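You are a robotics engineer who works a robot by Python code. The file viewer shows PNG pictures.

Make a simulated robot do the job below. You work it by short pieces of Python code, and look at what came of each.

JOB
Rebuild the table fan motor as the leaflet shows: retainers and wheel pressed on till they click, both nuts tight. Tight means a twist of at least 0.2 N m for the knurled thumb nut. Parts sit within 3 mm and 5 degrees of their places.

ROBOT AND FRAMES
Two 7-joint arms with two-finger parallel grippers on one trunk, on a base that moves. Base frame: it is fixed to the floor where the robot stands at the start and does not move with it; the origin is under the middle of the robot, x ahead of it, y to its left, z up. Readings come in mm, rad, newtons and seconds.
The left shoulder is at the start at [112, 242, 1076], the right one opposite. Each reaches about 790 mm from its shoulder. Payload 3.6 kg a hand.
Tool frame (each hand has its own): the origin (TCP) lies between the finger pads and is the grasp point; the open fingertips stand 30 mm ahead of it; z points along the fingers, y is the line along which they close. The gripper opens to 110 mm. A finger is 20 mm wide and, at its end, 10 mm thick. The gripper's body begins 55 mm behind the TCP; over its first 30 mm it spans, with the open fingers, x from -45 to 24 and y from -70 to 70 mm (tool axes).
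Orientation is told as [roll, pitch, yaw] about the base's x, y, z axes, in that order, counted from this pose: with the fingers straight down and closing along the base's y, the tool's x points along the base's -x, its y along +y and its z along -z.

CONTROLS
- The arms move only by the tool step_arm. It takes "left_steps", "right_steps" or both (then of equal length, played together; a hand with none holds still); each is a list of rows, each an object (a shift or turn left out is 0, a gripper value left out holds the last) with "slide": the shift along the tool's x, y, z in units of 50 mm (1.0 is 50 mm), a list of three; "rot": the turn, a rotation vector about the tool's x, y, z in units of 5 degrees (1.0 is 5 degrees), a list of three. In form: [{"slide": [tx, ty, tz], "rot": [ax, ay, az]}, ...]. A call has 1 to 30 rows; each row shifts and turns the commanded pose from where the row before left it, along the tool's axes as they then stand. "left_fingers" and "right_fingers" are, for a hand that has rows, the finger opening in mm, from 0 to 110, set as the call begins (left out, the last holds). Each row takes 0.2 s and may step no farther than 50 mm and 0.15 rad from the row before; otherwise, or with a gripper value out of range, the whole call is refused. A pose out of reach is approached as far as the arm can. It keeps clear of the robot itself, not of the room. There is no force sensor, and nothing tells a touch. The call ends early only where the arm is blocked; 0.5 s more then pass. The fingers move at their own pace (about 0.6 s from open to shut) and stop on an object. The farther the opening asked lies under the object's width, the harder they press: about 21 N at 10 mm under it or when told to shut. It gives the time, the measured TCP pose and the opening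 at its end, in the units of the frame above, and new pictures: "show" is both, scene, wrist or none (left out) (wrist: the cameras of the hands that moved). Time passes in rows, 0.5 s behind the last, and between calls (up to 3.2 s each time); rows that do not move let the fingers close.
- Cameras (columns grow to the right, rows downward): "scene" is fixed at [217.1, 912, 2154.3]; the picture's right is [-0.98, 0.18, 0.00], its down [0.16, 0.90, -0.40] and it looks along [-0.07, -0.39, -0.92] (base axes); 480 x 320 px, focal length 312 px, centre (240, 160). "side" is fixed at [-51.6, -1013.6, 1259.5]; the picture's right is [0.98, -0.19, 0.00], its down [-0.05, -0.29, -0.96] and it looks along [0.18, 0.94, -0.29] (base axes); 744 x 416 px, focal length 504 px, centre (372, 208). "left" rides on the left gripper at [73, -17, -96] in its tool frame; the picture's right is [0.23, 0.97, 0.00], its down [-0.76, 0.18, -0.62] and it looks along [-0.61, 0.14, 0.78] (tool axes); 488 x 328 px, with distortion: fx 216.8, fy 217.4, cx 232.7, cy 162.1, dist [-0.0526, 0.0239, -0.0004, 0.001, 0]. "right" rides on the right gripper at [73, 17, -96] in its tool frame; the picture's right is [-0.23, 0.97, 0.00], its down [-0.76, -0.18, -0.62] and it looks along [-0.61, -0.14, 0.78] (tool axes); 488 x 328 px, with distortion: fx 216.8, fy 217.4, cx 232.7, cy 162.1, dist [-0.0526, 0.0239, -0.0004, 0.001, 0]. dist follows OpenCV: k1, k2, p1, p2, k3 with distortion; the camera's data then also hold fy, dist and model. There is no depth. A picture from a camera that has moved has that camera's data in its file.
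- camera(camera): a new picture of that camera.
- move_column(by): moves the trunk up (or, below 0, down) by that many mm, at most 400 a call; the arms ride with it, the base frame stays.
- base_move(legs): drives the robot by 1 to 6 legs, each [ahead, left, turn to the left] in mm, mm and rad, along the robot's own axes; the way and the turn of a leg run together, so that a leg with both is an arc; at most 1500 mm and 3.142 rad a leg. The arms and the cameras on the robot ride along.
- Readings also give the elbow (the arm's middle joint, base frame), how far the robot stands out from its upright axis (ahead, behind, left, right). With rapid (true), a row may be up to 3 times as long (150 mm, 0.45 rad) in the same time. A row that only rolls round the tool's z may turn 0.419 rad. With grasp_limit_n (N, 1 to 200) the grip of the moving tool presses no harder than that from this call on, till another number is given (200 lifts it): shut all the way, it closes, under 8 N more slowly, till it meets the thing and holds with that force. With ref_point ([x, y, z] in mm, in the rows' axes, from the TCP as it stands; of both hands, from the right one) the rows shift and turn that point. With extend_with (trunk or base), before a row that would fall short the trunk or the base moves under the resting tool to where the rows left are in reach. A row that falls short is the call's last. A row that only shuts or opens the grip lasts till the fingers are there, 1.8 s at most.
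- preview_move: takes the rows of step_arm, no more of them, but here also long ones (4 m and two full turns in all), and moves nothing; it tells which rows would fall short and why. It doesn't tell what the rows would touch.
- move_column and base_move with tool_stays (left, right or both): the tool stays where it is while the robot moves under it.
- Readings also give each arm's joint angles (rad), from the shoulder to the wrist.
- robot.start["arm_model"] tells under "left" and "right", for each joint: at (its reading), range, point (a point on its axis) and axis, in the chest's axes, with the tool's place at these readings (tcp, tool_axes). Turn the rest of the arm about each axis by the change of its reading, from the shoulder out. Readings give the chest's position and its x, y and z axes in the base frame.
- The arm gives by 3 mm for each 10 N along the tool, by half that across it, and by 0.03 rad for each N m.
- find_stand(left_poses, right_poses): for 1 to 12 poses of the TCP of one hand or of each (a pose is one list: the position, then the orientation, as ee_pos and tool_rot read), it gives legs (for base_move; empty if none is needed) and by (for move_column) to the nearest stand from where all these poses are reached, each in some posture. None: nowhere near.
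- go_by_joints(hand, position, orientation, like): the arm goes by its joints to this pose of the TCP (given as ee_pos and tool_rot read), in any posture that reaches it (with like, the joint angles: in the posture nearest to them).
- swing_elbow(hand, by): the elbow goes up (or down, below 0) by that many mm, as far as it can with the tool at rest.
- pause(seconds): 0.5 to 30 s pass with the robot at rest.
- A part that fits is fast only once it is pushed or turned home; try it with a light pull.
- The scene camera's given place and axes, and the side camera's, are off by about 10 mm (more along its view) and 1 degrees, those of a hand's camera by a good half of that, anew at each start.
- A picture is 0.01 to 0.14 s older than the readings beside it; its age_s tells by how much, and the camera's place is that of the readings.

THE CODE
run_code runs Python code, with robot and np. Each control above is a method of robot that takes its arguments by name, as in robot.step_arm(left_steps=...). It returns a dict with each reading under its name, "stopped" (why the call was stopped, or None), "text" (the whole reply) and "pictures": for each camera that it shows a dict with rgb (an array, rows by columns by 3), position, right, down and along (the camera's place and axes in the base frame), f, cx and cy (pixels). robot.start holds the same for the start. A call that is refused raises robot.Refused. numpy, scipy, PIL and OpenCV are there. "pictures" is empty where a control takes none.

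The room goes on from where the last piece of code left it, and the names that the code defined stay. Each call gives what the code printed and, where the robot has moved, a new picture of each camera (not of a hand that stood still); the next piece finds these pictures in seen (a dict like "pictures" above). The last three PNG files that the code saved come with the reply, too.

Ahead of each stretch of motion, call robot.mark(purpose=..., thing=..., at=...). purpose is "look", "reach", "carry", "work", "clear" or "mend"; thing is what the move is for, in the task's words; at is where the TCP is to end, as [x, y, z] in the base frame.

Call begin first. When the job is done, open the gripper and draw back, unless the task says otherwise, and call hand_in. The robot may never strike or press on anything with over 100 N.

Request:
begin()

```text
The code runs in /workdir/runs/start0.
t: 0.0
left_ee_pos: [392.0, 269.5, 1050.2]
left_tool_rot: [-0.001, -0.001, 0.002]
left_finger_gap: 110.0
left_joint angles: [2.424, 1.115, -1.641, 2.196, 2.861, -2.239, 1.927]
left_elbow: [247.8, 507.8, 1163.8]
right_ee_pos: [431.9, -123.8, 1071.6]
right_tool_rot: [0.0, 0.001, 0.001]
right_finger_gap: 110.0
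right_joint angles: [2.429, 0.607, -1.651, 1.939, -1.688, 2.012, -2.478]
right_elbow: [342.5, -395.1, 1228.6]
trunk travel left (down, up): [-194.0, 569.0]
robot x, y, heading: [-1.7, -3.0, -0.002]
stands out: [490.0, 280.0, 574.0, 458.0]
chest position: [93.6, 0.2, 1081.9]
chest axes: [[0.966, 0.0, -0.2585], [0.0, 1.0, -0.0001], [0.2585, 0.0001, 0.966]]
at 0 s; pictures: scene, right, left, side
```

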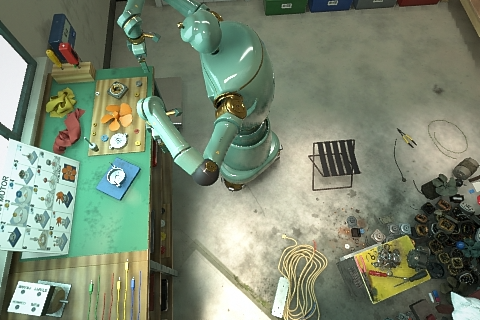

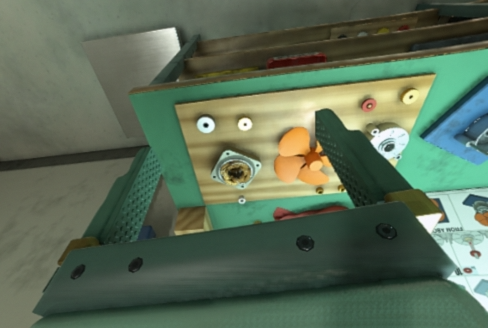

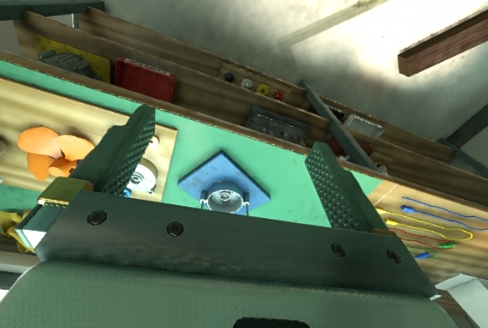

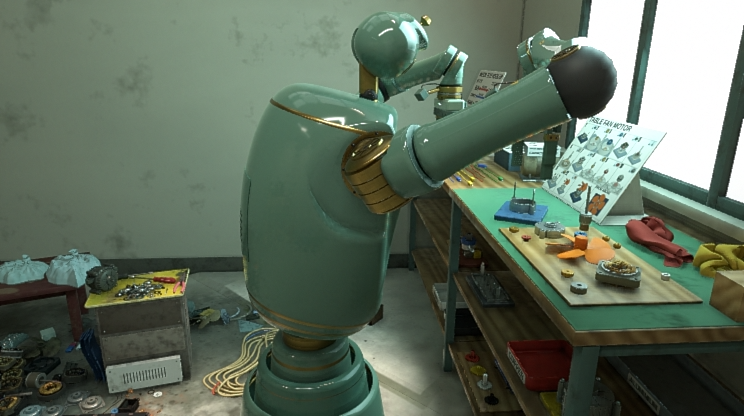

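```python
from PIL import Image
import cv2, os, json
print(robot.start.keys())
print(robot.start['arm_model'])
P=robot.start['pictures']
for k,v in P.items():
    print(k,{a:(b if a!='rgb' else b.shape) for a,b in v.items()})
def crop(p,box,s,name):
    im=Image.fromarray(p['rgb'] if isinstance(p,dict) else p).crop(box)
    im=im.resize((im.width*s,im.height*s),Image.LANCZOS); im.save(name); return im
crop(P['scene'],(0,60,170,270),6,'a.png')
crop(P['side'],(480,100,744,320),5,'b.png')
crop(P['right'],(160,60,488,280),4,'c.png')
print(os.getcwd(), os.listdir('.'))
```

```text
dict_keys(['stopped', 'text', 't', 'left_ee_pos', 'left_tool_rot', 'left_finger_gap', 'left_joint angles', 'left_elbow', 'right_ee_pos', 'right_tool_rot', 'right_finger_gap', 'right_joint angles', 'right_elbow', 'trunk travel left (down, up)', 'robot x, y, heading', 'stands out', 'chest position', 'chest axes', 'pictures', 'arm_model'])
{'left': {'at': [2.42461, 1.11579, -1.64113, 2.19528, 2.8599, -2.23943, 1.92719], 'range': [[-1.15192, 2.96706], [-0.40143, 2.56563], [-2.56563, 2.56563], [0.03491, 2.51327], [-2.86234, 2.86234], [-2.86234, 2.86234], [-3.00197, 3.00197]], 'point': [[19.3, 173.6, 0.2], [19.3, 241.6, 0.2], [46.3, 325.7, 31.2], [128.0, 509.1, 122.0], [178.2, 441.7, 169.7], [247.0, 269.2, 231.8], [261.3, 269.2, 178.7]], 'axis': [[0.0, -1.0, -0.0001], [-0.7542, -0.0001, 0.6566], [-0.2885, -0.8983, -0.3315], [0.7109, 0.031, -0.7026], [-0.3516, 0.8809, -0.3169], [-0.9138, 0.3012, 0.2726], [-0.2591, 0.0004, 0.9658]], 'slides': [False, False, False, False, False, False, False], 'tcp': [296.3, 269.1, 48.3], 'tool_axes': [[-0.9658, -0.0014, -0.2591], [-0.0013, 1.0, -0.0007], [0.2591, -0.0004, -0.9658]]}, 'right': {'at': [2.42967, 0.6079, -1.65195, 1.93993, -1.68756, 2.01219, -2.47889], 'range':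 [[-1.15192, 2.96706], [-0.40143, 2.56563], [-2.56563, 2.56563], [0.03491, 2.51327], [-2.86234, 2.86234], [-2.86234, 2.86234], [-3.00197, 3.00197]], 'point': [[19.3, -173.8, 0.1], [19.3, -241.8, 0.1], [69.5, -295.3, 58.3], [199.1, -396.2, 205.1], [237.7, -313.8, 237.9], [278.9, -124.0, 263.1], [293.1, -124.0, 209.9]], 'axis': [[0.0, -1.0, -0.0001], [0.7575, 0.0001, -0.6529], [0.5359, -0.5712, 0.6217], [-0.7247, 0.0665, 0.6858], [0.2106, 0.9691, 0.1286], [-0.3858, 0.6824, -0.6209], [0.258, -0.0002, -0.9661]], 'slides': [False, False, False, False, False, False, False], 'tcp': [327.9, -124.0, 79.5], 'tool_axes': [[-0.9661, -0.0003, -0.258], [-0.0002, 1.0, -0.0003], [0.258, -0.0002, -0.9661]]}}
scene {'position': array([ 217.1,  912. , 2154.3]), 'right': array([-0.984 ,  0.1784,  0.    ]), 'down': array([ 0.1635,  0.9021, -0.3994]), 'along': array([-0.0712, -0.393 , -0.9168]), 'f': 312.0, 'cx': 240.0, 'cy': 160.0, 'age_s': 0.039, 'rgb': (320, 480, 3)}
right {'position': array([ 358.7, -107.7, 1169.4]), 'right': array([2.259e-01, 9.741e-01, 4.000e-04]), 'down': array([ 0.7621, -0.177 ,  0.6228]), 'along': array([ 0.6068, -0.1404, -0.7823]), 'f': 216.8, 'cx': 232.7, 'cy': 162.1, 'fy': 217.4, 'dist': array([-0.0526,  0.0239, -0.0004,  0.001 ,  0.    ]), 'model': 'radial', 'age_s': 0.038, 'rgb': (328, 488, 3)}
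left {'position': array([ 319.6,  252.8, 1146. ]), 'right': array([-2.274e-01,  9.738e-01, -7.000e-04]), 'down': array([0.7616, 0.1783, 0.623 ]), 'along': array([ 0.6068,  0.1411, -0.7823]), 'f': 216.8, 'cx': 232.7, 'cy': 162.1, 'fy': 217.4, 'dist': array([-0.0526,  0.0239, -0.0004,  0.001 ,  0.    ]), 'model': 'radial', 'age_s': 0.038, 'rgb': (328, 488, 3)}
side {'position': array([  -51.6, -1013.6,  1259.5]), 'right': array([ 0.9825, -0.1863,  0.    ]), 'down': array([-0.0541, -0.2855, -0.9568]), 'along': array([ 0.1783,  0.9401, -0.2906]), 'f': 503.9, 'cx': 372.0, 'cy': 208.0, 'age_s': 0.032, 'rgb': (416, 744, 3)}
/workdir/runs/start0 ['now.json', '.link', '.new', 'a.png', '.mark', 'c.png', '.shown', 'printed.txt', 'pics', 'b.png']
at 0 s; pictures: a.png, b.png, c.png
```

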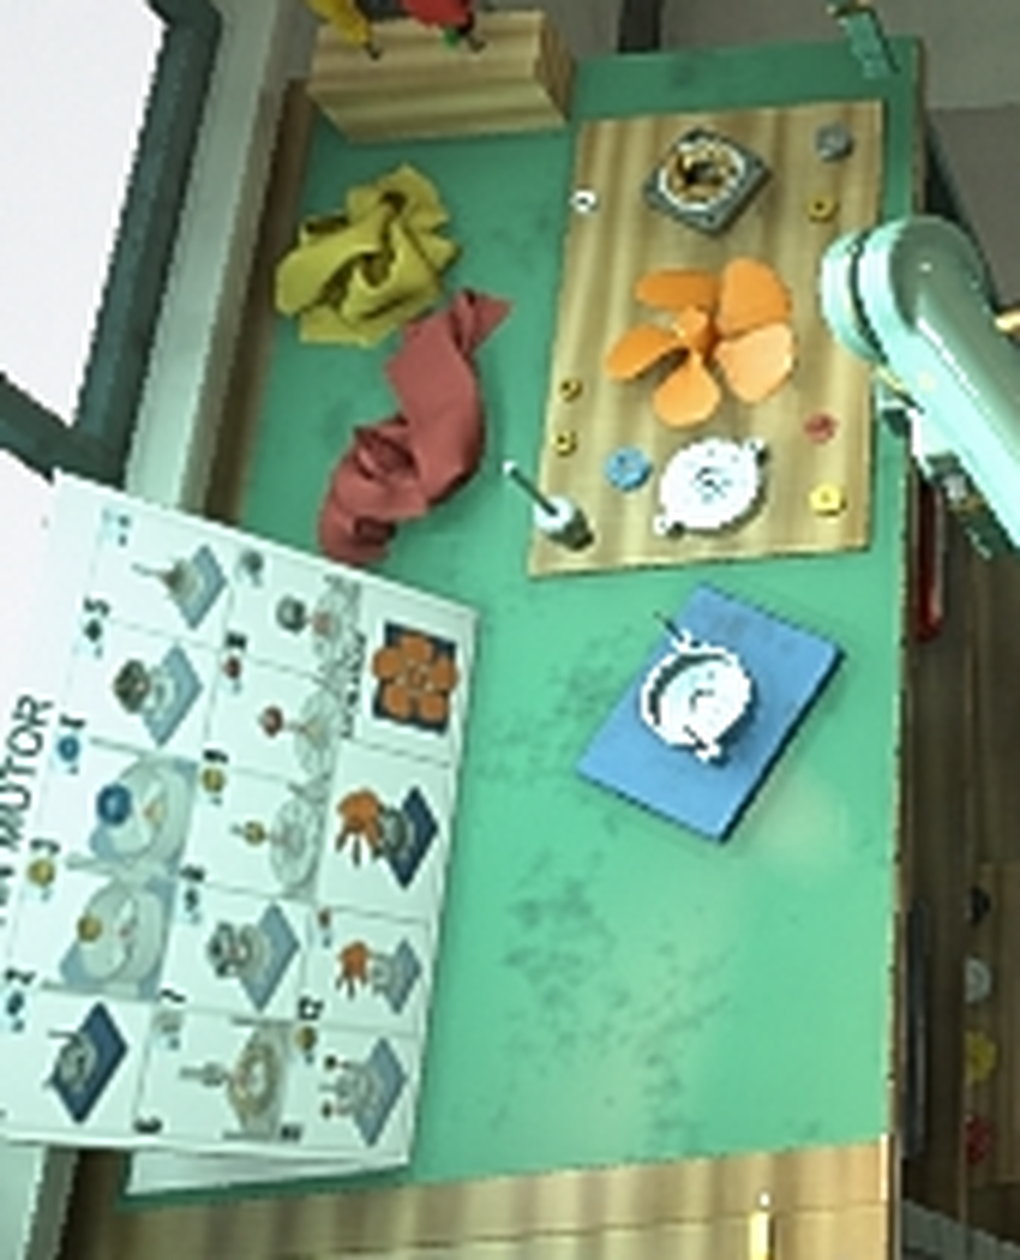

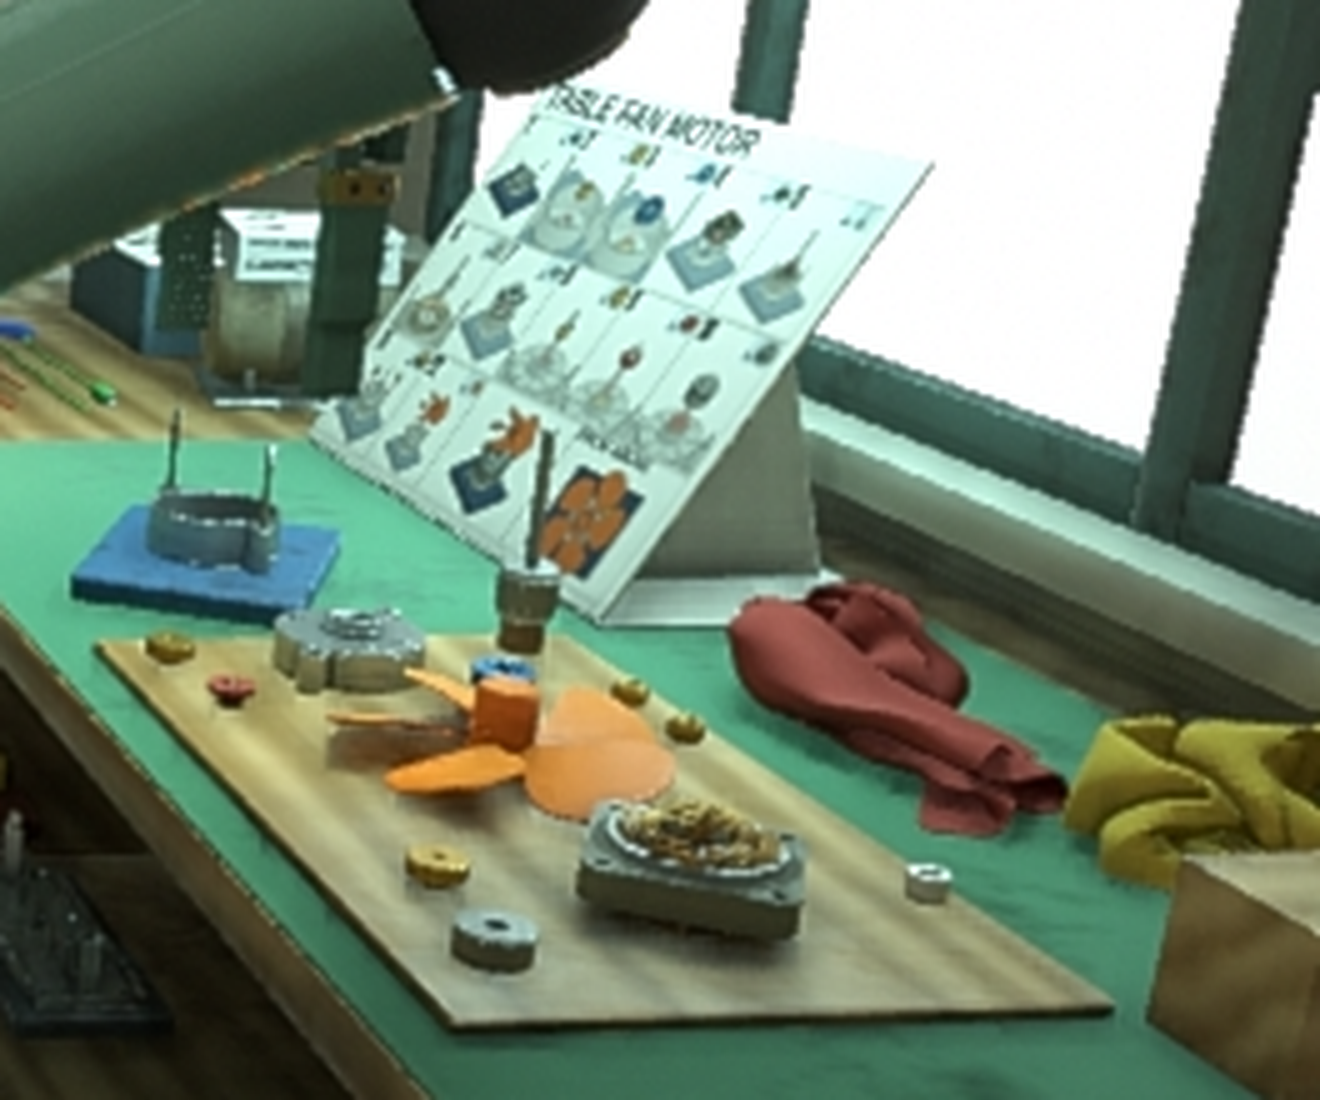

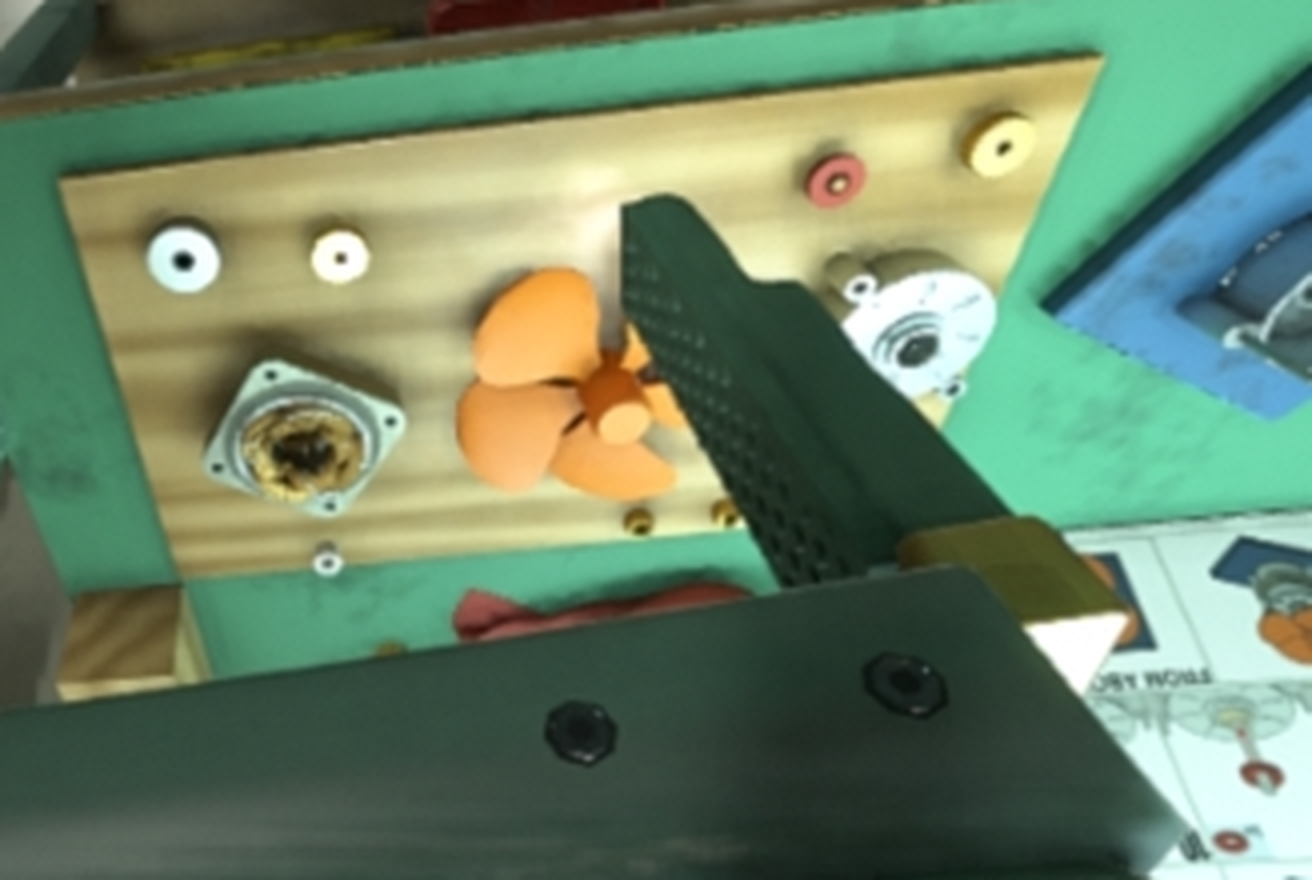

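```python
from scipy.spatial.transform import Rotation as Rot
def avgcam(name,n=8):
    acc=None
    for i in range(n):
        r=robot.camera(camera=name); p=r['pictures'][name]
        acc=p['rgb'].astype(float) if acc is None else acc+p['rgb']
    p=dict(p); p['rgb']=np.clip(acc/n+0.5,0,255).astype(np.uint8); p['t']=r.get('t')
    return p
def KD(p):
    K=np.array([[p['f'],0,p['cx']],[0,p.get('fy',p['f']),p['cy']],[0,0,1.]])
    return K,np.array(p.get('dist',np.zeros(5)),float)
def Rc(p):
    M=np.array([p['right'],p['down'],p['along']],float)
    U,S,V=np.linalg.svd(M); return U@V
def ray(p,uv):
    K,D=KD(p)
    n=cv2.undistortPoints(np.array(uv,float).reshape(-1,1,2),K,D).reshape(-1,2)
    d=np.c_[n,np.ones(len(n))]@Rc(p); d/=np.linalg.norm(d,axis=1)[:,None]
    return d if np.ndim(uv)>1 else d[0]
def proj(p,X):
    K,D=KD(p); X=np.array(X,float)
    Y=(X.reshape(-1,3)-p['position'])@Rc(p).T
    uv,_=cv2.projectPoints(Y,np.zeros(3),np.zeros(3),K,D)
    return uv.reshape(-1,2) if X.ndim>1 else uv.ravel()
def onz(p,uv,z):
    d=ray(p,uv); o=np.array(p['position'],float)
    t=(z-o[2])/d[...,2]
    return o+d*np.asarray(t)[...,None]
def tri(*obs):
    A=np.zeros((3,3));b=np.zeros(3);L=[]
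    for p,uv in obs:
        d=ray(p,uv);M=np.eye(3)-np.outer(d,d);A+=M;b+=M@p['position'];L.append((M,p['position']))
    X=np.linalg.solve(A,b)
    return X.round(1),[round(float(np.linalg.norm(M@(X-o))),1) for M,o in L]
r=robot.camera(camera='scene'); print(r['text'])
S0=avgcam('scene',6); D0=avgcam('side',6); R0=avgcam('right',4); L0=avgcam('left',4)
print(S0['t'],L0['t'])
s=lambda x,y:(x/6-0.5,60+y/6-0.5)
d=lambda x,y:(480+x/5-0.5,100+y/5-0.5)
c=lambda x,y:(160+x/4-0.5,60+y/4-0.5)
for n,a,b,e in [('tray nr',s(884,100),d(450,1025),c(60,180)),('tray nl',s(868,548),d(97,648),c(1103,57)),('tray fr',s(580,121),d(1113,1008),c(183,580)),('grey',s(833,140),d(495,925),c(183,260)),('y1',s(821,207),d(437,858),c(340,257)),('white',s(583,200),d(928,873),c(327,562)),('red',s(821,428),d(232,684),c(837,183)),('y2',s(827,497),d(170,642),c(1003,147)),('hub',s(692,322),d(505,686),c(622,422))]:
    print(n,tri((S0,a),(D0,b),(R0,e)),tri((S0,a),(D0,b))[0])
for n,a,b in [('leaf tr',s(55,472),d(934,161)),('leaf br',s(478,610),d(600,622)),('leaf bl',s(410,1165),d(310,440)),('rotor top',s(510,467),d(548,432)),('stud R',s(660,615),d(270,447))]:
    print(n,tri((S0,a),(D0,b)))
crop(S0,(0,120,100,270),8,'a.png'); crop(D0,(535,110,675,230),9,'b.png');crop(L0,(100,100,300,240),6,'c.png')
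```

```text
taken
None None
tray nr (array([ 495.5, -235.5,  805.4]), [19.0, 15.0, 10.5]) [ 500.7 -225.9  804.2]
tray nl (array([543.5, 205.5, 800.2]), [11.8, 8.4, 5.9]) [545.4 208.6 803.4]
tray fr (array([ 766.1, -262.6,  801.1]), [15.7, 15.6, 11.6]) [ 770.3 -252.8  800.1]
grey (array([ 540.1, -189.4,  819.5]), [17.8, 13.6, 11.7]) [ 545.4 -178.4  819.8]
y1 (array([ 555.8, -121.1,  816.8]), [16.3, 13.3, 10.2]) [ 559.7 -111.3  818.6]
white (array([ 759. , -166.9,  813.8]), [14.8, 14.1, 11.8]) [ 762.6 -156.4  815.3]
red (array([569.7,  97.6, 815.1]), [13.1, 10.7, 7.6]) [571.7 103.4 819.2]
y2 (array([567.3, 163.7, 816.5]), [13.5, 10.4, 6.5]) [569.1 167.8 820.2]
hub (array([659.5,  -2.4, 844.6]), [13.8, 13.5, 9.1]) [661.1   6.  848.5]
leaf tr (array([1004.9,  194.6, 1062.2]), [6.4, 6.4])
leaf br (array([851.7, 207.7, 800.6]), [8.9, 8.9])
leaf bl (array([894.4, 625.1, 797.3]), [4.2, 4.2])
rotor top (array([770.9, 162.1, 928.4]), [8.6, 8.6])
stud R (array([677.2, 282.9, 892.7]), [8.4, 8.4])
at 0 s; pictures: a.png, b.png, c.png
```

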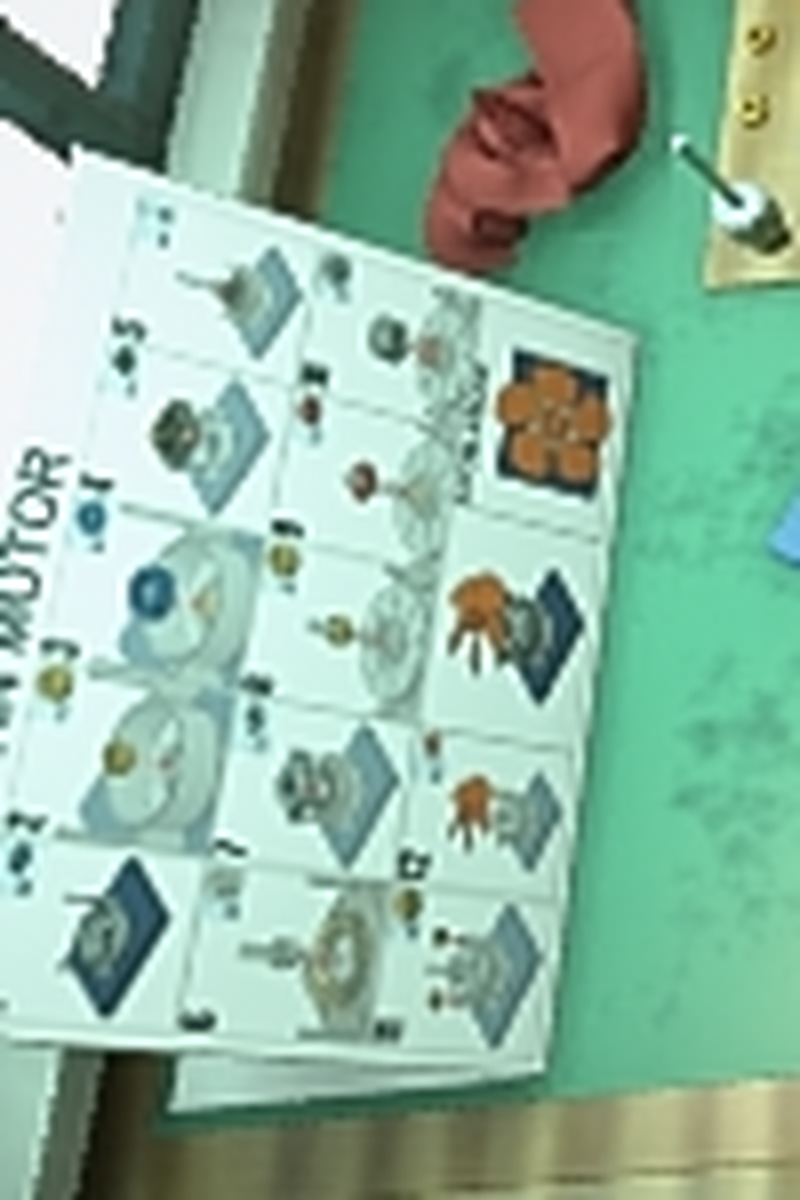

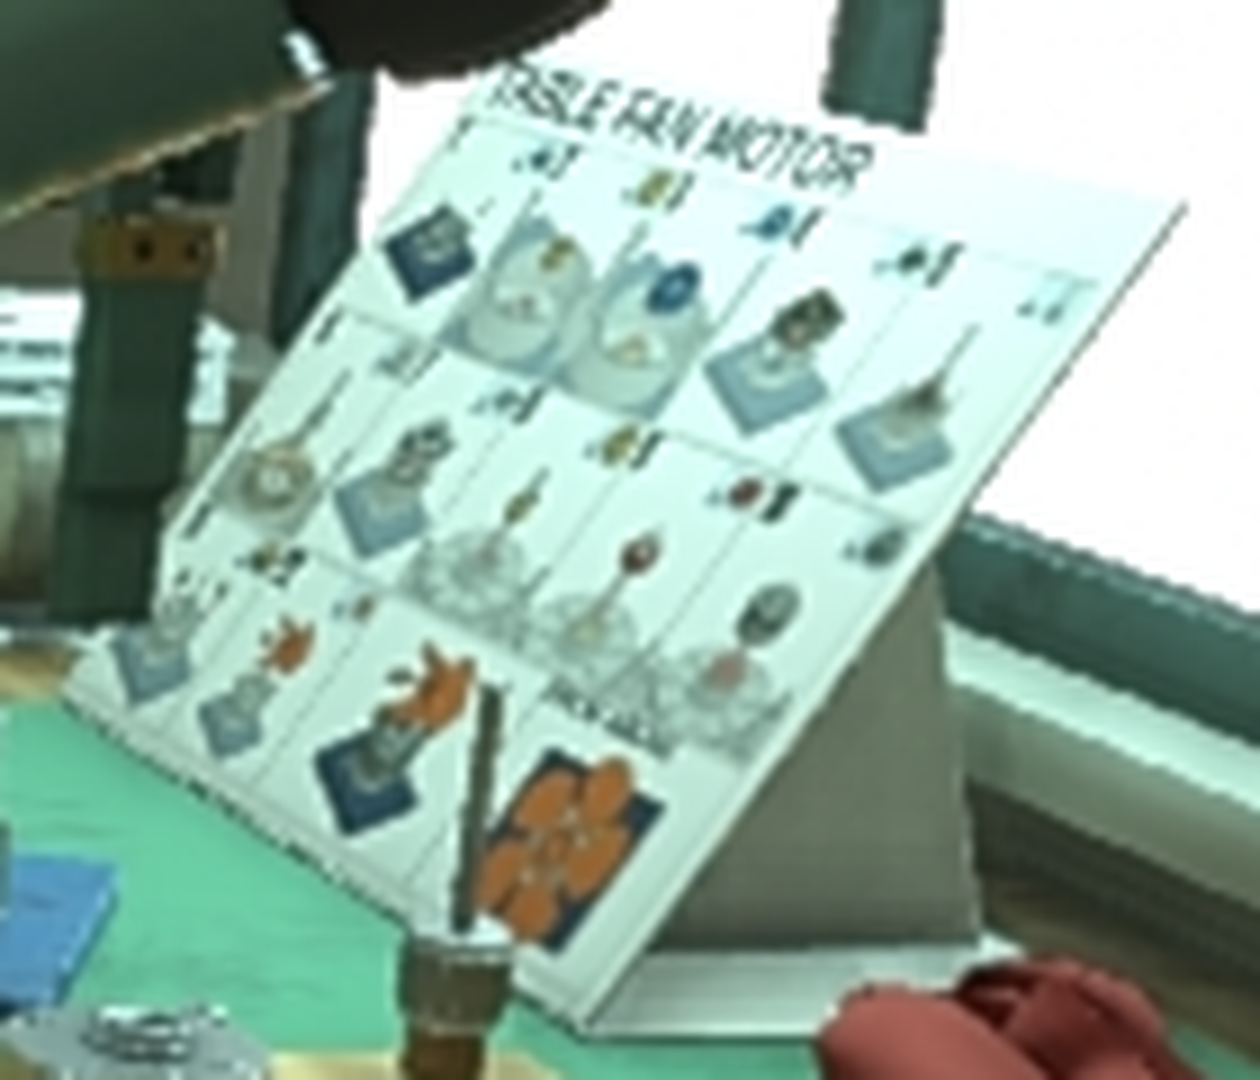

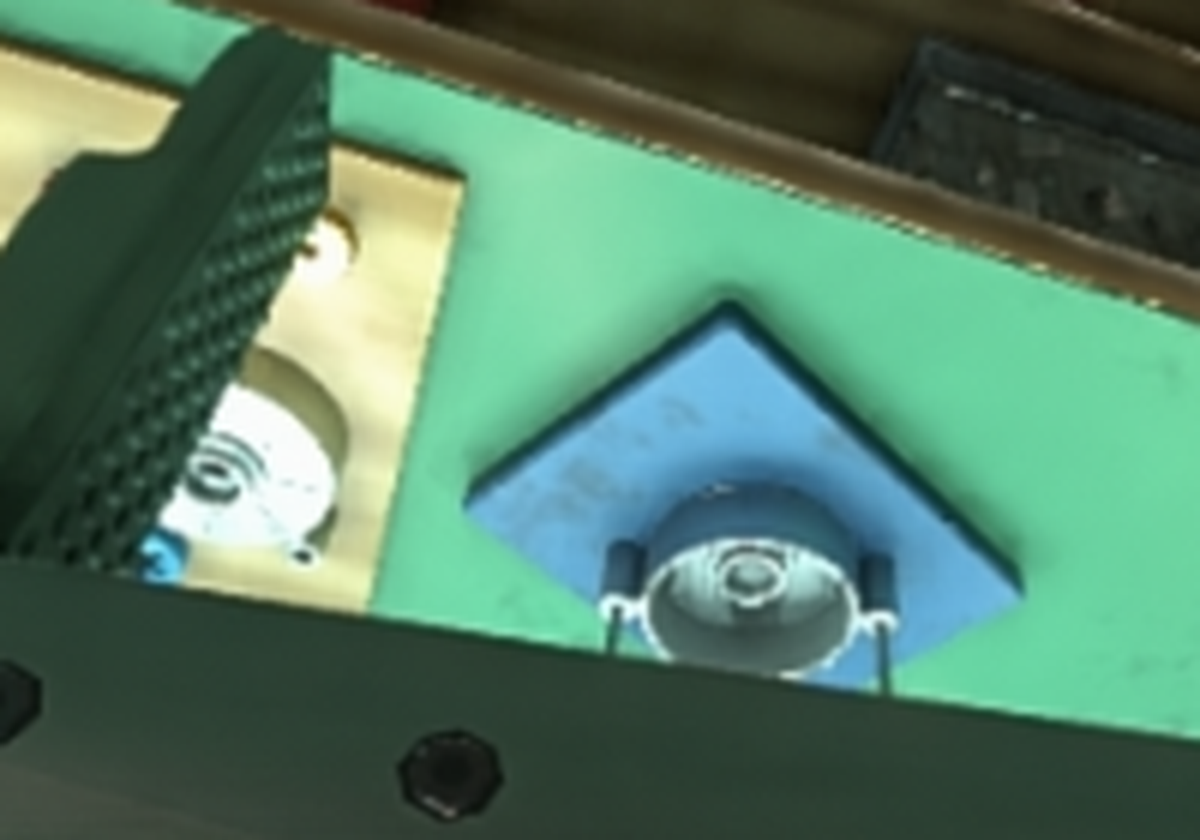

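```python
from scipy.optimize import least_squares
R00=np.diag([-1.,1,-1])
def rpy2R(r): return Rot.from_euler('xyz',r).as_matrix()@R00
def R2rpy(R): return Rot.from_matrix(R@R00.T).as_euler('xyz')
def Ryaw(deg): return rpy2R([0,0,np.radians(deg)])
ST=robot.start
AM=robot.start['arm_model']
def fk(h,q):
    m=AM[h]; R=np.eye(3); t=np.zeros(3); pts=[]
    for i in range(7):
        a=np.array(m['axis'][i]);a/=np.linalg.norm(a);p=np.array(m['point'][i])
        pts.append(R@p+t)
        Ri=Rot.from_rotvec(a*(q[i]-m['at'][i])).as_matrix()
        t=R@(p-Ri@p)+t; R=R@Ri
    return R@np.array(m['tcp'])+t, R@np.array(m['tool_axes']).T, pts
def fkb(h,q,st):
    C=np.array(st['chest axes']).T; c0=np.array(st['chest position'])
    p,R,pts=fk(h,q); return C@p+c0, C@R, [C@x+c0 for x in pts]
for h in('left','right'):
    p,R,pts=fkb(h,ST[h+'_joint angles'],ST); print(p,R2rpy(R),np.round(pts))
def ik(h,pos,R,q0,st,shift=(0,0,0),w=1.0):
    lo,hi=np.array(AM[h]['range']).T
    def f(q):
        p,Rq,_=fkb(h,q,st)
        return np.r_[p+shift-pos,300*Rot.from_matrix(Rq@R.T).as_rotvec(),w*(q-q0)]
    s_=least_squares(f,np.clip(q0,lo+1e-3,hi-1e-3),bounds=(lo,hi))
    return s_.x,np.linalg.norm(s_.fun[:6])
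for sh in [(0,0,0),(90,170,0)]:
  print(sh)
  for nm,pos in [('fix',(665,330,860)),('fixhi',(665,330,1030)),('white',(759,-167,835)),('grey',(540,-189,835)),('y2',(567,164,835)),('rotor',(771,162,880))]:
    q=np.array(ST['right_joint angles']); out=[]
    for yaw in (0,45,90,-45):
        q1,e=ik('right',np.array(pos),Ryaw(yaw),q,ST,np.array(sh))
        out.append((yaw,round(e,1),q1.round(1).tolist()))
    print(nm,out)
```

```text
[ 391.95715619  268.92095354 1051.71967805] [-5.22522672e-04  9.83655379e-04 -8.80757025e-05] [[ 112.  174. 1077.]
 [ 112.  242. 1077.]
 [ 146.  326. 1100.]
 [ 249.  509. 1167.]
 [ 310.  442. 1200.]
 [ 392.  269. 1242.]
 [ 392.  269. 1187.]]
[ 431.09255748 -123.41263658 1074.06083849] [ 3.04343461e-04  1.89877451e-05 -1.34893443e-04] [[ 112. -174. 1077.]
 [ 112. -242. 1077.]
 [ 176. -295. 1120.]
 [ 339. -396. 1229.]
 [ 385. -313. 1250.]
 [ 431. -124. 1264.]
 [ 431. -123. 1209.]]
(0, 0, 0)
fix [(0, np.float64(183.9), [1.8, -0.4, -1.6, 0.7, -2.1, 1.5, -2.5]), (45, np.float64(189.0), [1.8, -0.4, -1.7, 0.8, -1.9, 1.3, -3.0]), (90, np.float64(245.0), [2.1, -0.4, -2.1, 1.1, -1.8, 0.8, -3.0]), (-45, np.float64(183.9), [1.8, -0.4, -1.6, 0.7, -2.1, 1.5, -1.7])]
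fixhi [(0, np.float64(191.3), [2.1, -0.4, -1.6, 0.7, -1.9, 1.6, -2.5]), (45, np.float64(201.3), [2.1, -0.4, -1.7, 0.8, -1.7, 1.4, -3.0]), (90, np.float64(270.9), [2.3, -0.4, -2.0, 1.2, -1.6, 0.9, -3.0]), (-45, np.float64(191.3), [2.1, -0.4, -1.6, 0.7, -1.9, 1.6, -1.8])]
white [(0, np.float64(63.1), [1.9, 0.1, -2.1, 0.7, -1.6, 1.4, -3.0]), (45, np.float64(144.7), [2.1, 0.2, -2.5, 1.3, -1.6, 0.9, -3.0]), (90, np.float64(209.9), [2.2, 0.3, -2.6, 1.5, -2.1, 0.5, -3.0]), (-45, np.float64(42.5), [1.8, -0.0, -1.9, 0.2, -1.8, 1.7, -2.6])]
grey [(0, np.float64(0.0), [2.0, 0.7, -1.9, 1.7, -2.0, 1.6, -2.6]), (45, np.float64(34.8), [2.3, 0.4, -2.5, 1.9, -1.6, 1.0, -3.0]), (90, np.float64(115.4), [2.4, 0.3, -2.6, 2.1, -2.1, 0.8, -3.0]), (-45, np.float64(0.0), [1.9, 0.7, -1.8, 1.7, -2.0, 1.6, -1.8])]
y2 [(0, np.float64(21.3), [1.7, -0.4, -1.6, 0.7, -2.2, 1.8, -2.6]), (45, np.float64(52.3), [2.0, -0.4, -2.1, 1.0, -1.6, 1.3, -3.0]), (90, np.float64(139.1), [2.3, -0.4, -2.3, 1.5, -1.6, 0.7, -3.0]), (-45, np.float64(21.3), [1.7, -0.4, -1.6, 0.7, -2.2, 1.8, -1.9])]
rotor [(0, np.float64(144.5), [1.8, -0.4, -1.6, 0.3, -2.1, 1.6, -2.9]), (45, np.float64(181.2), [2.0, -0.3, -2.1, 0.8, -1.6, 1.1, -3.0]), (90, np.float64(247.1), [2.2, -0.3, -2.5, 1.2, -1.6, 0.5, -3.0]), (-45, np.float64(144.5), [1.8, -0.4, -1.6, 0.3, -2.1, 1.6, -2.1])]
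(90, 170, 0)
fix [(0, np.float64(21.5), [1.8, -0.4, -1.6, 0.6, -2.2, 1.8, -2.7]), (45, np.float64(58.0), [2.0, -0.3, -2.0, 1.0, -1.6, 1.4, -3.0]), (90, np.float64(146.7), [2.3, -0.3, -2.3, 1.5, -1.6, 0.7, -3.0]), (-45, np.float64(21.4), [1.8, -0.4, -1.6, 0.6, -2.2, 1.8, -1.9])]
fixhi [(0, np.float64(32.4), [2.1, -0.4, -1.6, 0.6, -2.0, 2.1, -2.8]), (45, np.float64(89.2), [2.3, -0.2, -1.8, 1.1, -1.6, 1.6, -3.0]), (90, np.float64(192.1), [2.5, -0.2, -2.0, 1.6, -1.6, 1.0, -3.0]), (-45, np.float64(32.4), [2.1, -0.4, -1.6, 0.6, -2.0, 2.1, -2.1])]
white [(0, np.float64(39.2), [2.1, 0.6, -2.3, 1.2, -1.6, 1.3, -3.0]), (45, np.float64(130.3), [2.3, 0.6, -2.6, 1.6, -1.8, 0.9, -3.0]), (90, np.float64(212.7), [2.2, 0.6, -2.6, 1.8, -2.4, 0.6, -3.0]), (-45, np.float64(0.0), [1.9, 0.6, -1.9, 0.9, -1.9, 1.6, -2.6])]
grey [(0, np.float64(0.0), [2.1, 1.3, -2.0, 2.1, -2.1, 1.6, -2.8]), (45, np.float64(73.5), [2.4, 1.0, -2.6, 2.2, -2.1, 1.2, -3.0]), (90, np.float64(173.9), [2.3, 0.7, -2.6, 2.4, -2.4, 1.2, -3.0]), (-45, np.float64(0.0), [2.0, 1.3, -2.0, 2.1, -2.1, 1.6, -2.1])]
y2 [(0, np.float64(0.0), [1.9, 0.2, -1.8, 1.7, -2.0, 1.6, -2.1]), (45, np.float64(0.0), [1.9, 0.2, -1.9, 1.7, -1.9, 1.5, -2.9]), (90, np.float64(69.5), [2.4, -0.1, -2.4, 2.0, -1.6, 0.6, -3.0]), (-45, np.float64(0.0), [1.8, 0.2, -1.7, 1.7, -2.1, 1.7, -1.4])]
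rotor [(0, np.float64(17.4), [1.9, -0.2, -2.1, 0.5, -1.6, 1.7, -3.0]), (45, np.float64(100.7), [2.1, 0.0, -2.2, 1.3, -1.6, 1.2, -3.0]), (90, np.float64(176.7), [2.4, -0.1, -2.6, 1.6, -1.7, 0.5, -3.0]), (-45, np.float64(10.1), [1.8, -0.3, -1.9, 0.2, -1.8, 1.8, -2.4])]
at 0 s; pictures: none, as the robot has not moved
```

```python
crop(S0,(130,60,380,320),4,'a.png')
for n,uv,z in [('coil',(283,235),0),('coil2',(275,265),0),('stool',(313,145),300),('stool2',(313,190),0),('edge1',(153,67),798),('edge2',(149,250),798),('edge3',(149,318),798),('base l',(232,192),50),('base b',(281,150),100),('foot',(178,272),100)]:
    print(n,onz(S0,uv,z).round())
im=cv2.resize(S0['rgb'],None,fx=3,fy=3,interpolation=cv2.INTER_CUBIC)
for (cx,cy,col) in [(0,0,(255,0,0)),(120,290,(0,0,255))]:
    a=np.linspace(0,6.28,60); X=np.c_[cx+280*np.cos(a),cy+280*np.sin(a),a*0+100]
    cv2.polylines(im,[((proj(S0,X)+.5)*3).astype(np.int32)],True,col,1)
Image.fromarray(im).save('b.png')
print(robot.find_stand(right_poses=[[665,330,860,0,0,-0.3],[665,330,1030,0,0,-0.3],[759,-167,835,0,0,-0.5],[540,-189,835,0,0,-0.5],[771,162,880,0,0,-0.3],[775,60,835,0,0,-0.3]]))
```

```text
coil [-139.  590.    0.]
coil2 [-42. 770.   0.]
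stool [-422.   97.  300.]
stool2 [-427.  315.    0.]
edge1 [ 480. -298.  798.]
edge2 [563. 669. 798.]
edge3 [579. 926. 798.]
base l [153. 242.  50.]
base b [-251.    6.  100.]
foot [572. 709. 100.]
{'stopped': None, 'text': 'legs: [[225.0, 300.0, 0.0]]\nby: 0.0', 'legs': [[225.0, 300.0, 0.0]], 'by': 0.0, 'pictures': {}}
at 0 s; pictures: scene, side, a.png, b.png
```

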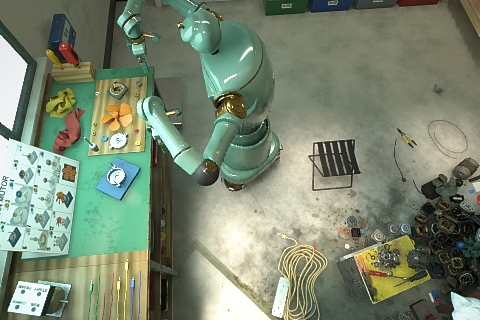

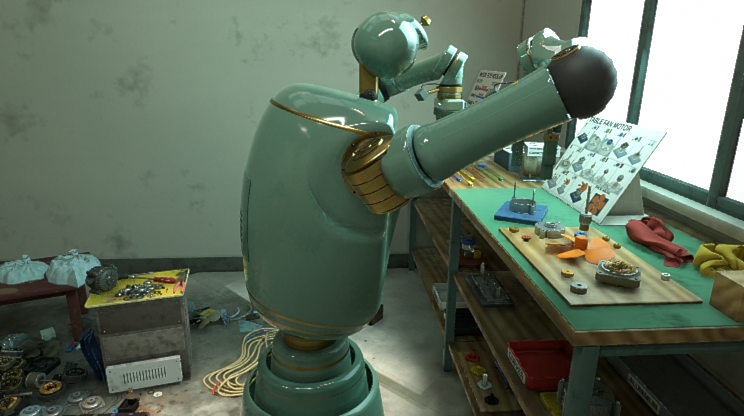

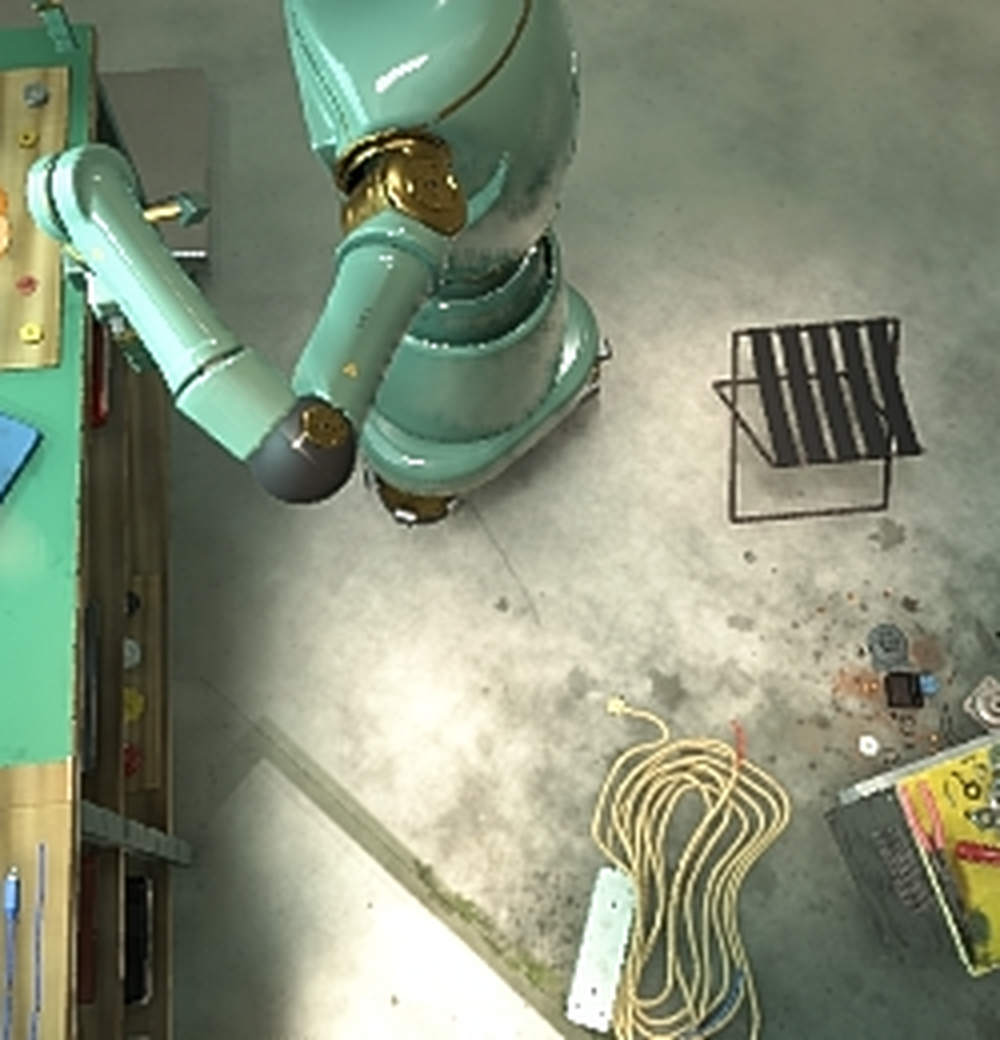

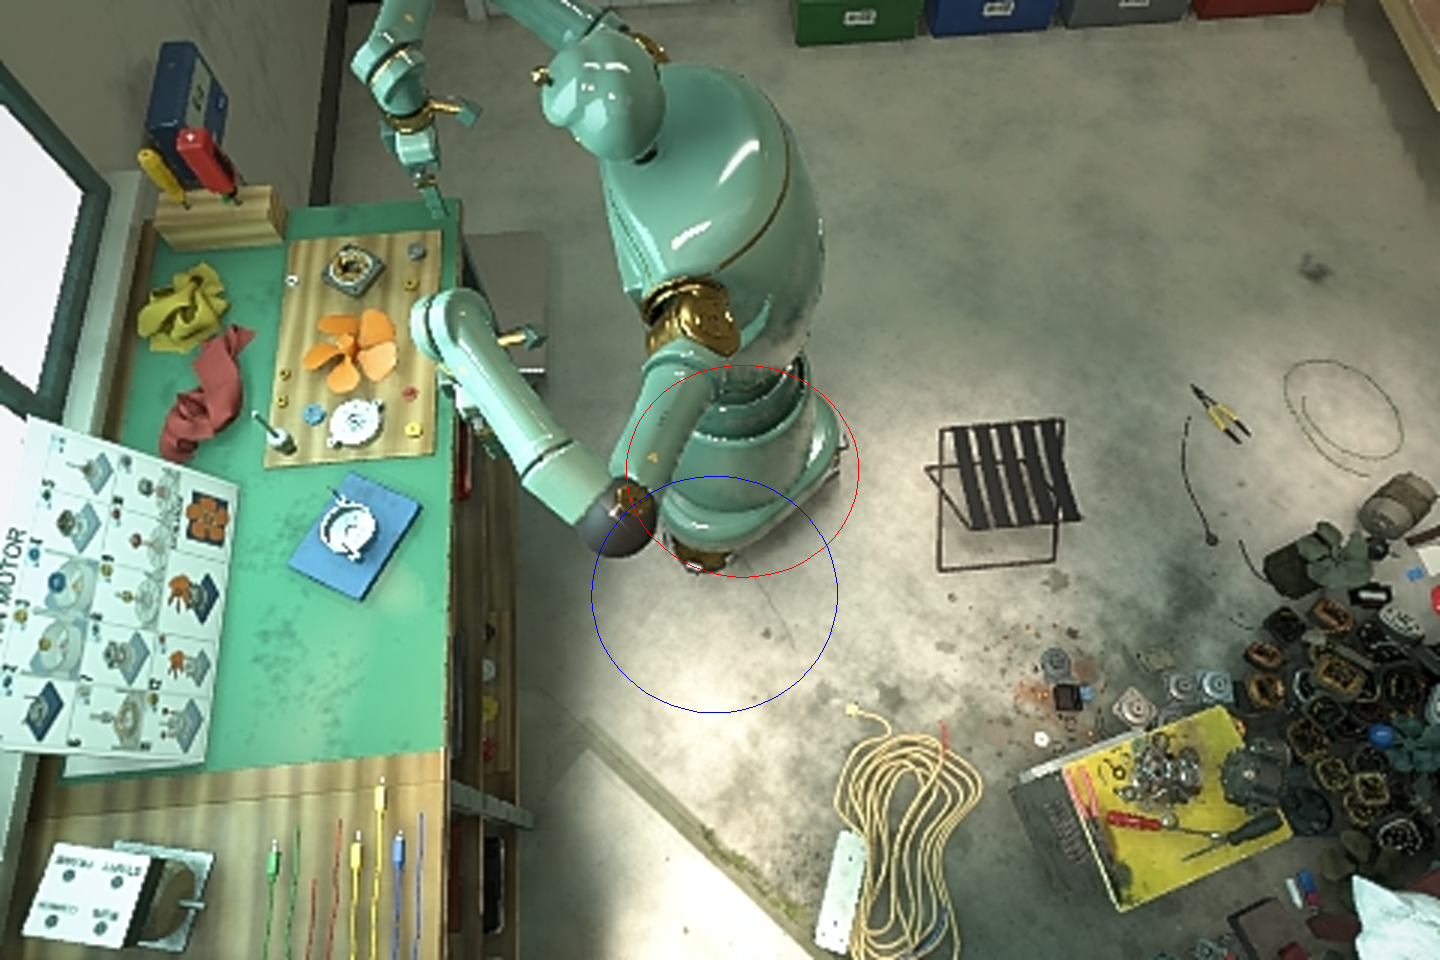

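```python
print('studs',tri((S0,s(660,615)),(D0,d(270,447))), tri((S0,s(680,738)),(D0,d(177,412))))
l=lambda x,y:(100+x/6-0.5,100+y/6-0.5)
print('ears',tri((L0,l(618,608)),(D0,d(265,518))),tri((L0,l(878,622)),(D0,d(170,490))))
for sh in [(185,295,0)]:
  for nm,pos in [('fix',(665,330,860)),('fixhi',(665,330,1030)),('white',(759,-167,835)),('stator',(660,-160,845)),('grey',(540,-189,835)),('y2',(567,164,835)),('red',(570,98,835)),('rotor',(771,162,880))]:
    q=np.array(ST['right_joint angles']); print(nm)
    for yaw in (45,0,-45,-90):
        q1,e=ik('right',np.array(pos),Ryaw(yaw),q,ST,np.array(sh))
        print('   ',yaw,round(e,1),q1.round(1).tolist(),(fkb('right',q1,ST)[2][3]+sh).round())
```

```text
studs (array([677.2, 282.9, 892.7]), [8.4, 8.4]) (array([666.3, 380.1, 889.8]), [7.6, 7.6])
ears (array([661.7, 269. , 850.7]), [0.7, 0.7]) (array([649.1, 358.2, 845.7]), [2.5, 2.5])
fix
    45 0.0 [2.0, 0.1, -1.8, 1.6, -1.9, 1.6, -2.9] [ 608.   54. 1116.]
    0 0.0 [1.9, 0.1, -1.8, 1.6, -2.0, 1.6, -2.2] [ 609.   51. 1104.]
    -45 0.0 [1.9, 0.1, -1.7, 1.6, -2.1, 1.7, -1.4] [ 610.   48. 1086.]
    -90 0.0 [1.8, 0.1, -1.6, 1.6, -2.2, 1.9, -0.7] [ 610.   46. 1059.]
fixhi
    45 24.4 [2.4, 0.1, -1.8, 1.6, -1.6, 1.7, -3.0] [ 568.   48. 1235.]
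    0 0.0 [2.3, 0.1, -1.7, 1.5, -1.7, 1.9, -2.4] [ 581.   53. 1210.]
    -45 0.0 [2.2, 0.1, -1.6, 1.5, -1.8, 1.9, -1.6] [ 584.   52. 1203.]
    -90 0.0 [2.2, 0.1, -1.6, 1.5, -1.9, 2.0, -0.8] [ 589.   52. 1190.]
white
    45 149.0 [2.3, 1.0, -2.6, 1.8, -2.1, 1.0, -3.0] [ 482. -192. 1139.]
    0 46.4 [2.3, 0.9, -2.6, 1.5, -1.6, 1.2, -3.0] [ 480. -190. 1152.]
    -45 0.0 [2.0, 1.0, -2.0, 1.3, -1.9, 1.6, -2.6] [ 479. -202. 1090.]
    -90 0.0 [1.9, 1.0, -1.9, 1.3, -1.9, 1.6, -1.8] [ 478. -203. 1084.]
stator
    45 138.5 [2.4, 1.1, -2.6, 2.1, -2.3, 1.2, -3.0] [ 443. -218. 1133.]
    0 24.6 [2.5, 1.2, -2.6, 1.9, -1.9, 1.4, -3.0] [ 401. -237. 1131.]
    -45 0.0 [2.1, 1.4, -2.0, 1.8, -2.1, 1.7, -2.4] [ 389. -246. 1088.]
    -90 0.0 [2.0, 1.4, -1.9, 1.8, -2.1, 1.7, -1.7] [ 388. -246. 1086.]
grey
    45 160.5 [2.3, 1.3, -2.6, 2.3, -2.5, 1.4, -3.0] [ 390. -245. 1094.]
    0 10.0 [0.1, 2.2, -0.5, 2.1, -1.6, 0.8, -3.0] [ 341. -216. 1232.]
    -45 0.0 [2.0, 1.8, -1.9, 2.1, -2.2, 1.8, -2.6] [ 261. -257. 1059.]
    -90 0.0 [2.1, 1.8, -2.0, 2.1, -2.2, 1.8, -1.8] [ 260. -257. 1055.]
y2
    45 0.0 [2.0, 0.6, -1.9, 2.3, -2.1, 1.5, -2.7] [ 561. -113. 1110.]
    0 0.0 [1.9, 0.7, -1.8, 2.3, -2.2, 1.6, -2.0] [ 559. -119. 1087.]
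    -45 0.0 [1.8, 0.7, -1.7, 2.3, -2.3, 1.8, -1.3] [ 556. -123. 1060.]
    -90 0.0 [1.6, 0.7, -1.6, 2.3, -2.4, 1.9, -0.6] [ 550. -125. 1027.]
red
    45 0.0 [2.1, 0.9, -2.0, 2.4, -2.1, 1.5, -2.9] [ 512. -172. 1113.]
    0 0.0 [2.0, 0.9, -1.9, 2.4, -2.2, 1.6, -2.2] [ 509. -177. 1094.]
    -45 0.0 [1.9, 0.9, -1.8, 2.4, -2.2, 1.7, -1.4] [ 506. -180. 1074.]
    -90 0.0 [1.7, 0.9, -1.7, 2.4, -2.3, 1.8, -0.7] [ 502. -182. 1053.]
rotor
    45 57.2 [2.3, 0.3, -2.3, 1.7, -1.6, 1.1, -3.0] [ 572.  -32. 1200.]
    0 0.0 [2.0, 0.4, -1.9, 1.5, -1.9, 1.7, -2.7] [ 588.  -57. 1119.]
    -45 0.0 [2.0, 0.5, -1.8, 1.5, -2.0, 1.7, -1.9] [ 588.  -59. 1109.]
    -90 0.0 [1.9, 0.5, -1.7, 1.5, -2.0, 1.8, -1.1] [ 588.  -61. 1095.]
at 0 s; pictures: none, as the robot has not moved
```

```python
from scipy.spatial.transform import Slerp
import pickle
LOG=[]
def upd(r):
    global ST
    ST=r; LOG.append({k:v for k,v in r.items() if k not in('pictures','text')})
    return r
def pose(h,st=None):
    st=st or ST
    return np.array(st[h+'_ee_pos'],float),rpy2R(st[h+'_tool_rot'])
def rows_for(p0,R0,way,vmax=45.,wmax=0.14,smooth=True,ease=True):
    # way: list of (pos,R[,vmax]) ; polyline with rounded corners, sampled under row limits
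    pts=[(np.array(p0,float),R0,None)]+[(np.array(w[0],float),w[1],w[2] if len(w)>2 else vmax) for w in way]
    T=[0.]
    for a,b in zip(pts[:-1],pts[1:]):
        T.append(T[-1]+max(np.linalg.norm(b[0]-a[0])/b[2],Rot.from_matrix(a[1].T@b[1]).magnitude()/wmax,1e-3))
    n=max(1,int(np.ceil(T[-1]-1e-6)))
    ts=np.linspace(0,T[-1],n+1)
    P=np.array([np.interp(ts,T,[q[0][i] for q in pts]) for i in range(3)]).T
    Rs=Slerp(T,Rot.from_matrix([q[1] for q in pts]))(np.clip(ts,0,T[-1])).as_matrix()
    rows=[]
    for i in range(n):
        rows.append({'slide':(Rs[i].T@(P[i+1]-P[i])/50).tolist(),'rot':(np.degrees(Rot.from_matrix(Rs[i].T@Rs[i+1]).as_rotvec())/5).tolist()})
    return rows
Z={'slide':[0,0,0],'rot':[0,0,0]}
def brief(r,hs=('left','right')):
    for h in hs:
        print(h,np.round(r[h+'_ee_pos'],1),np.degrees(r[h+'_tool_rot']).round(2),'gap',r[h+'_finger_gap'],'q',np.round(r[h+'_joint angles'],2))
    print('t',r['t'],'stopped',r['stopped'])
robot.mark(purpose='reach',thing='yellow ring (stand at the bench)',at=[617,171,1072])
r=upd(robot.base_move(legs=[[187,298,0.002]])); print(r['text'])
```

```text
t: 3.1
left_ee_pos: [580.0, 567.9, 1051.8]
left_tool_rot: [-0.001, -0.001, 0.0]
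left_finger_gap: 110.0
left_joint angles: [2.424, 1.115, -1.641, 2.194, 2.861, -2.239, 1.927]
left_elbow: [438.5, 806.9, 1166.9]
right_ee_pos: [617.5, 173.8, 1073.5]
right_tool_rot: [0.0, 0.001, -0.001]
right_finger_gap: 110.0
right_joint angles: [2.429, 0.607, -1.653, 1.939, -1.688, 2.012, -2.48]
right_elbow: [522.1, -96.2, 1228.1]
trunk travel left (down, up): [-194.0, 569.0]
robot x, y, heading: [186.9, 298.3, 0.0]
stands out: [490.0, 328.0, 573.0, 458.0]
chest position: [279.8, 298.7, 1080.8]
chest axes: [[0.9661, -0.0015, -0.2583], [0.0016, 1.0, 0.0003], [0.2583, -0.0007, 0.9661]]
at 3 s; pictures: scene, right, left, side
```

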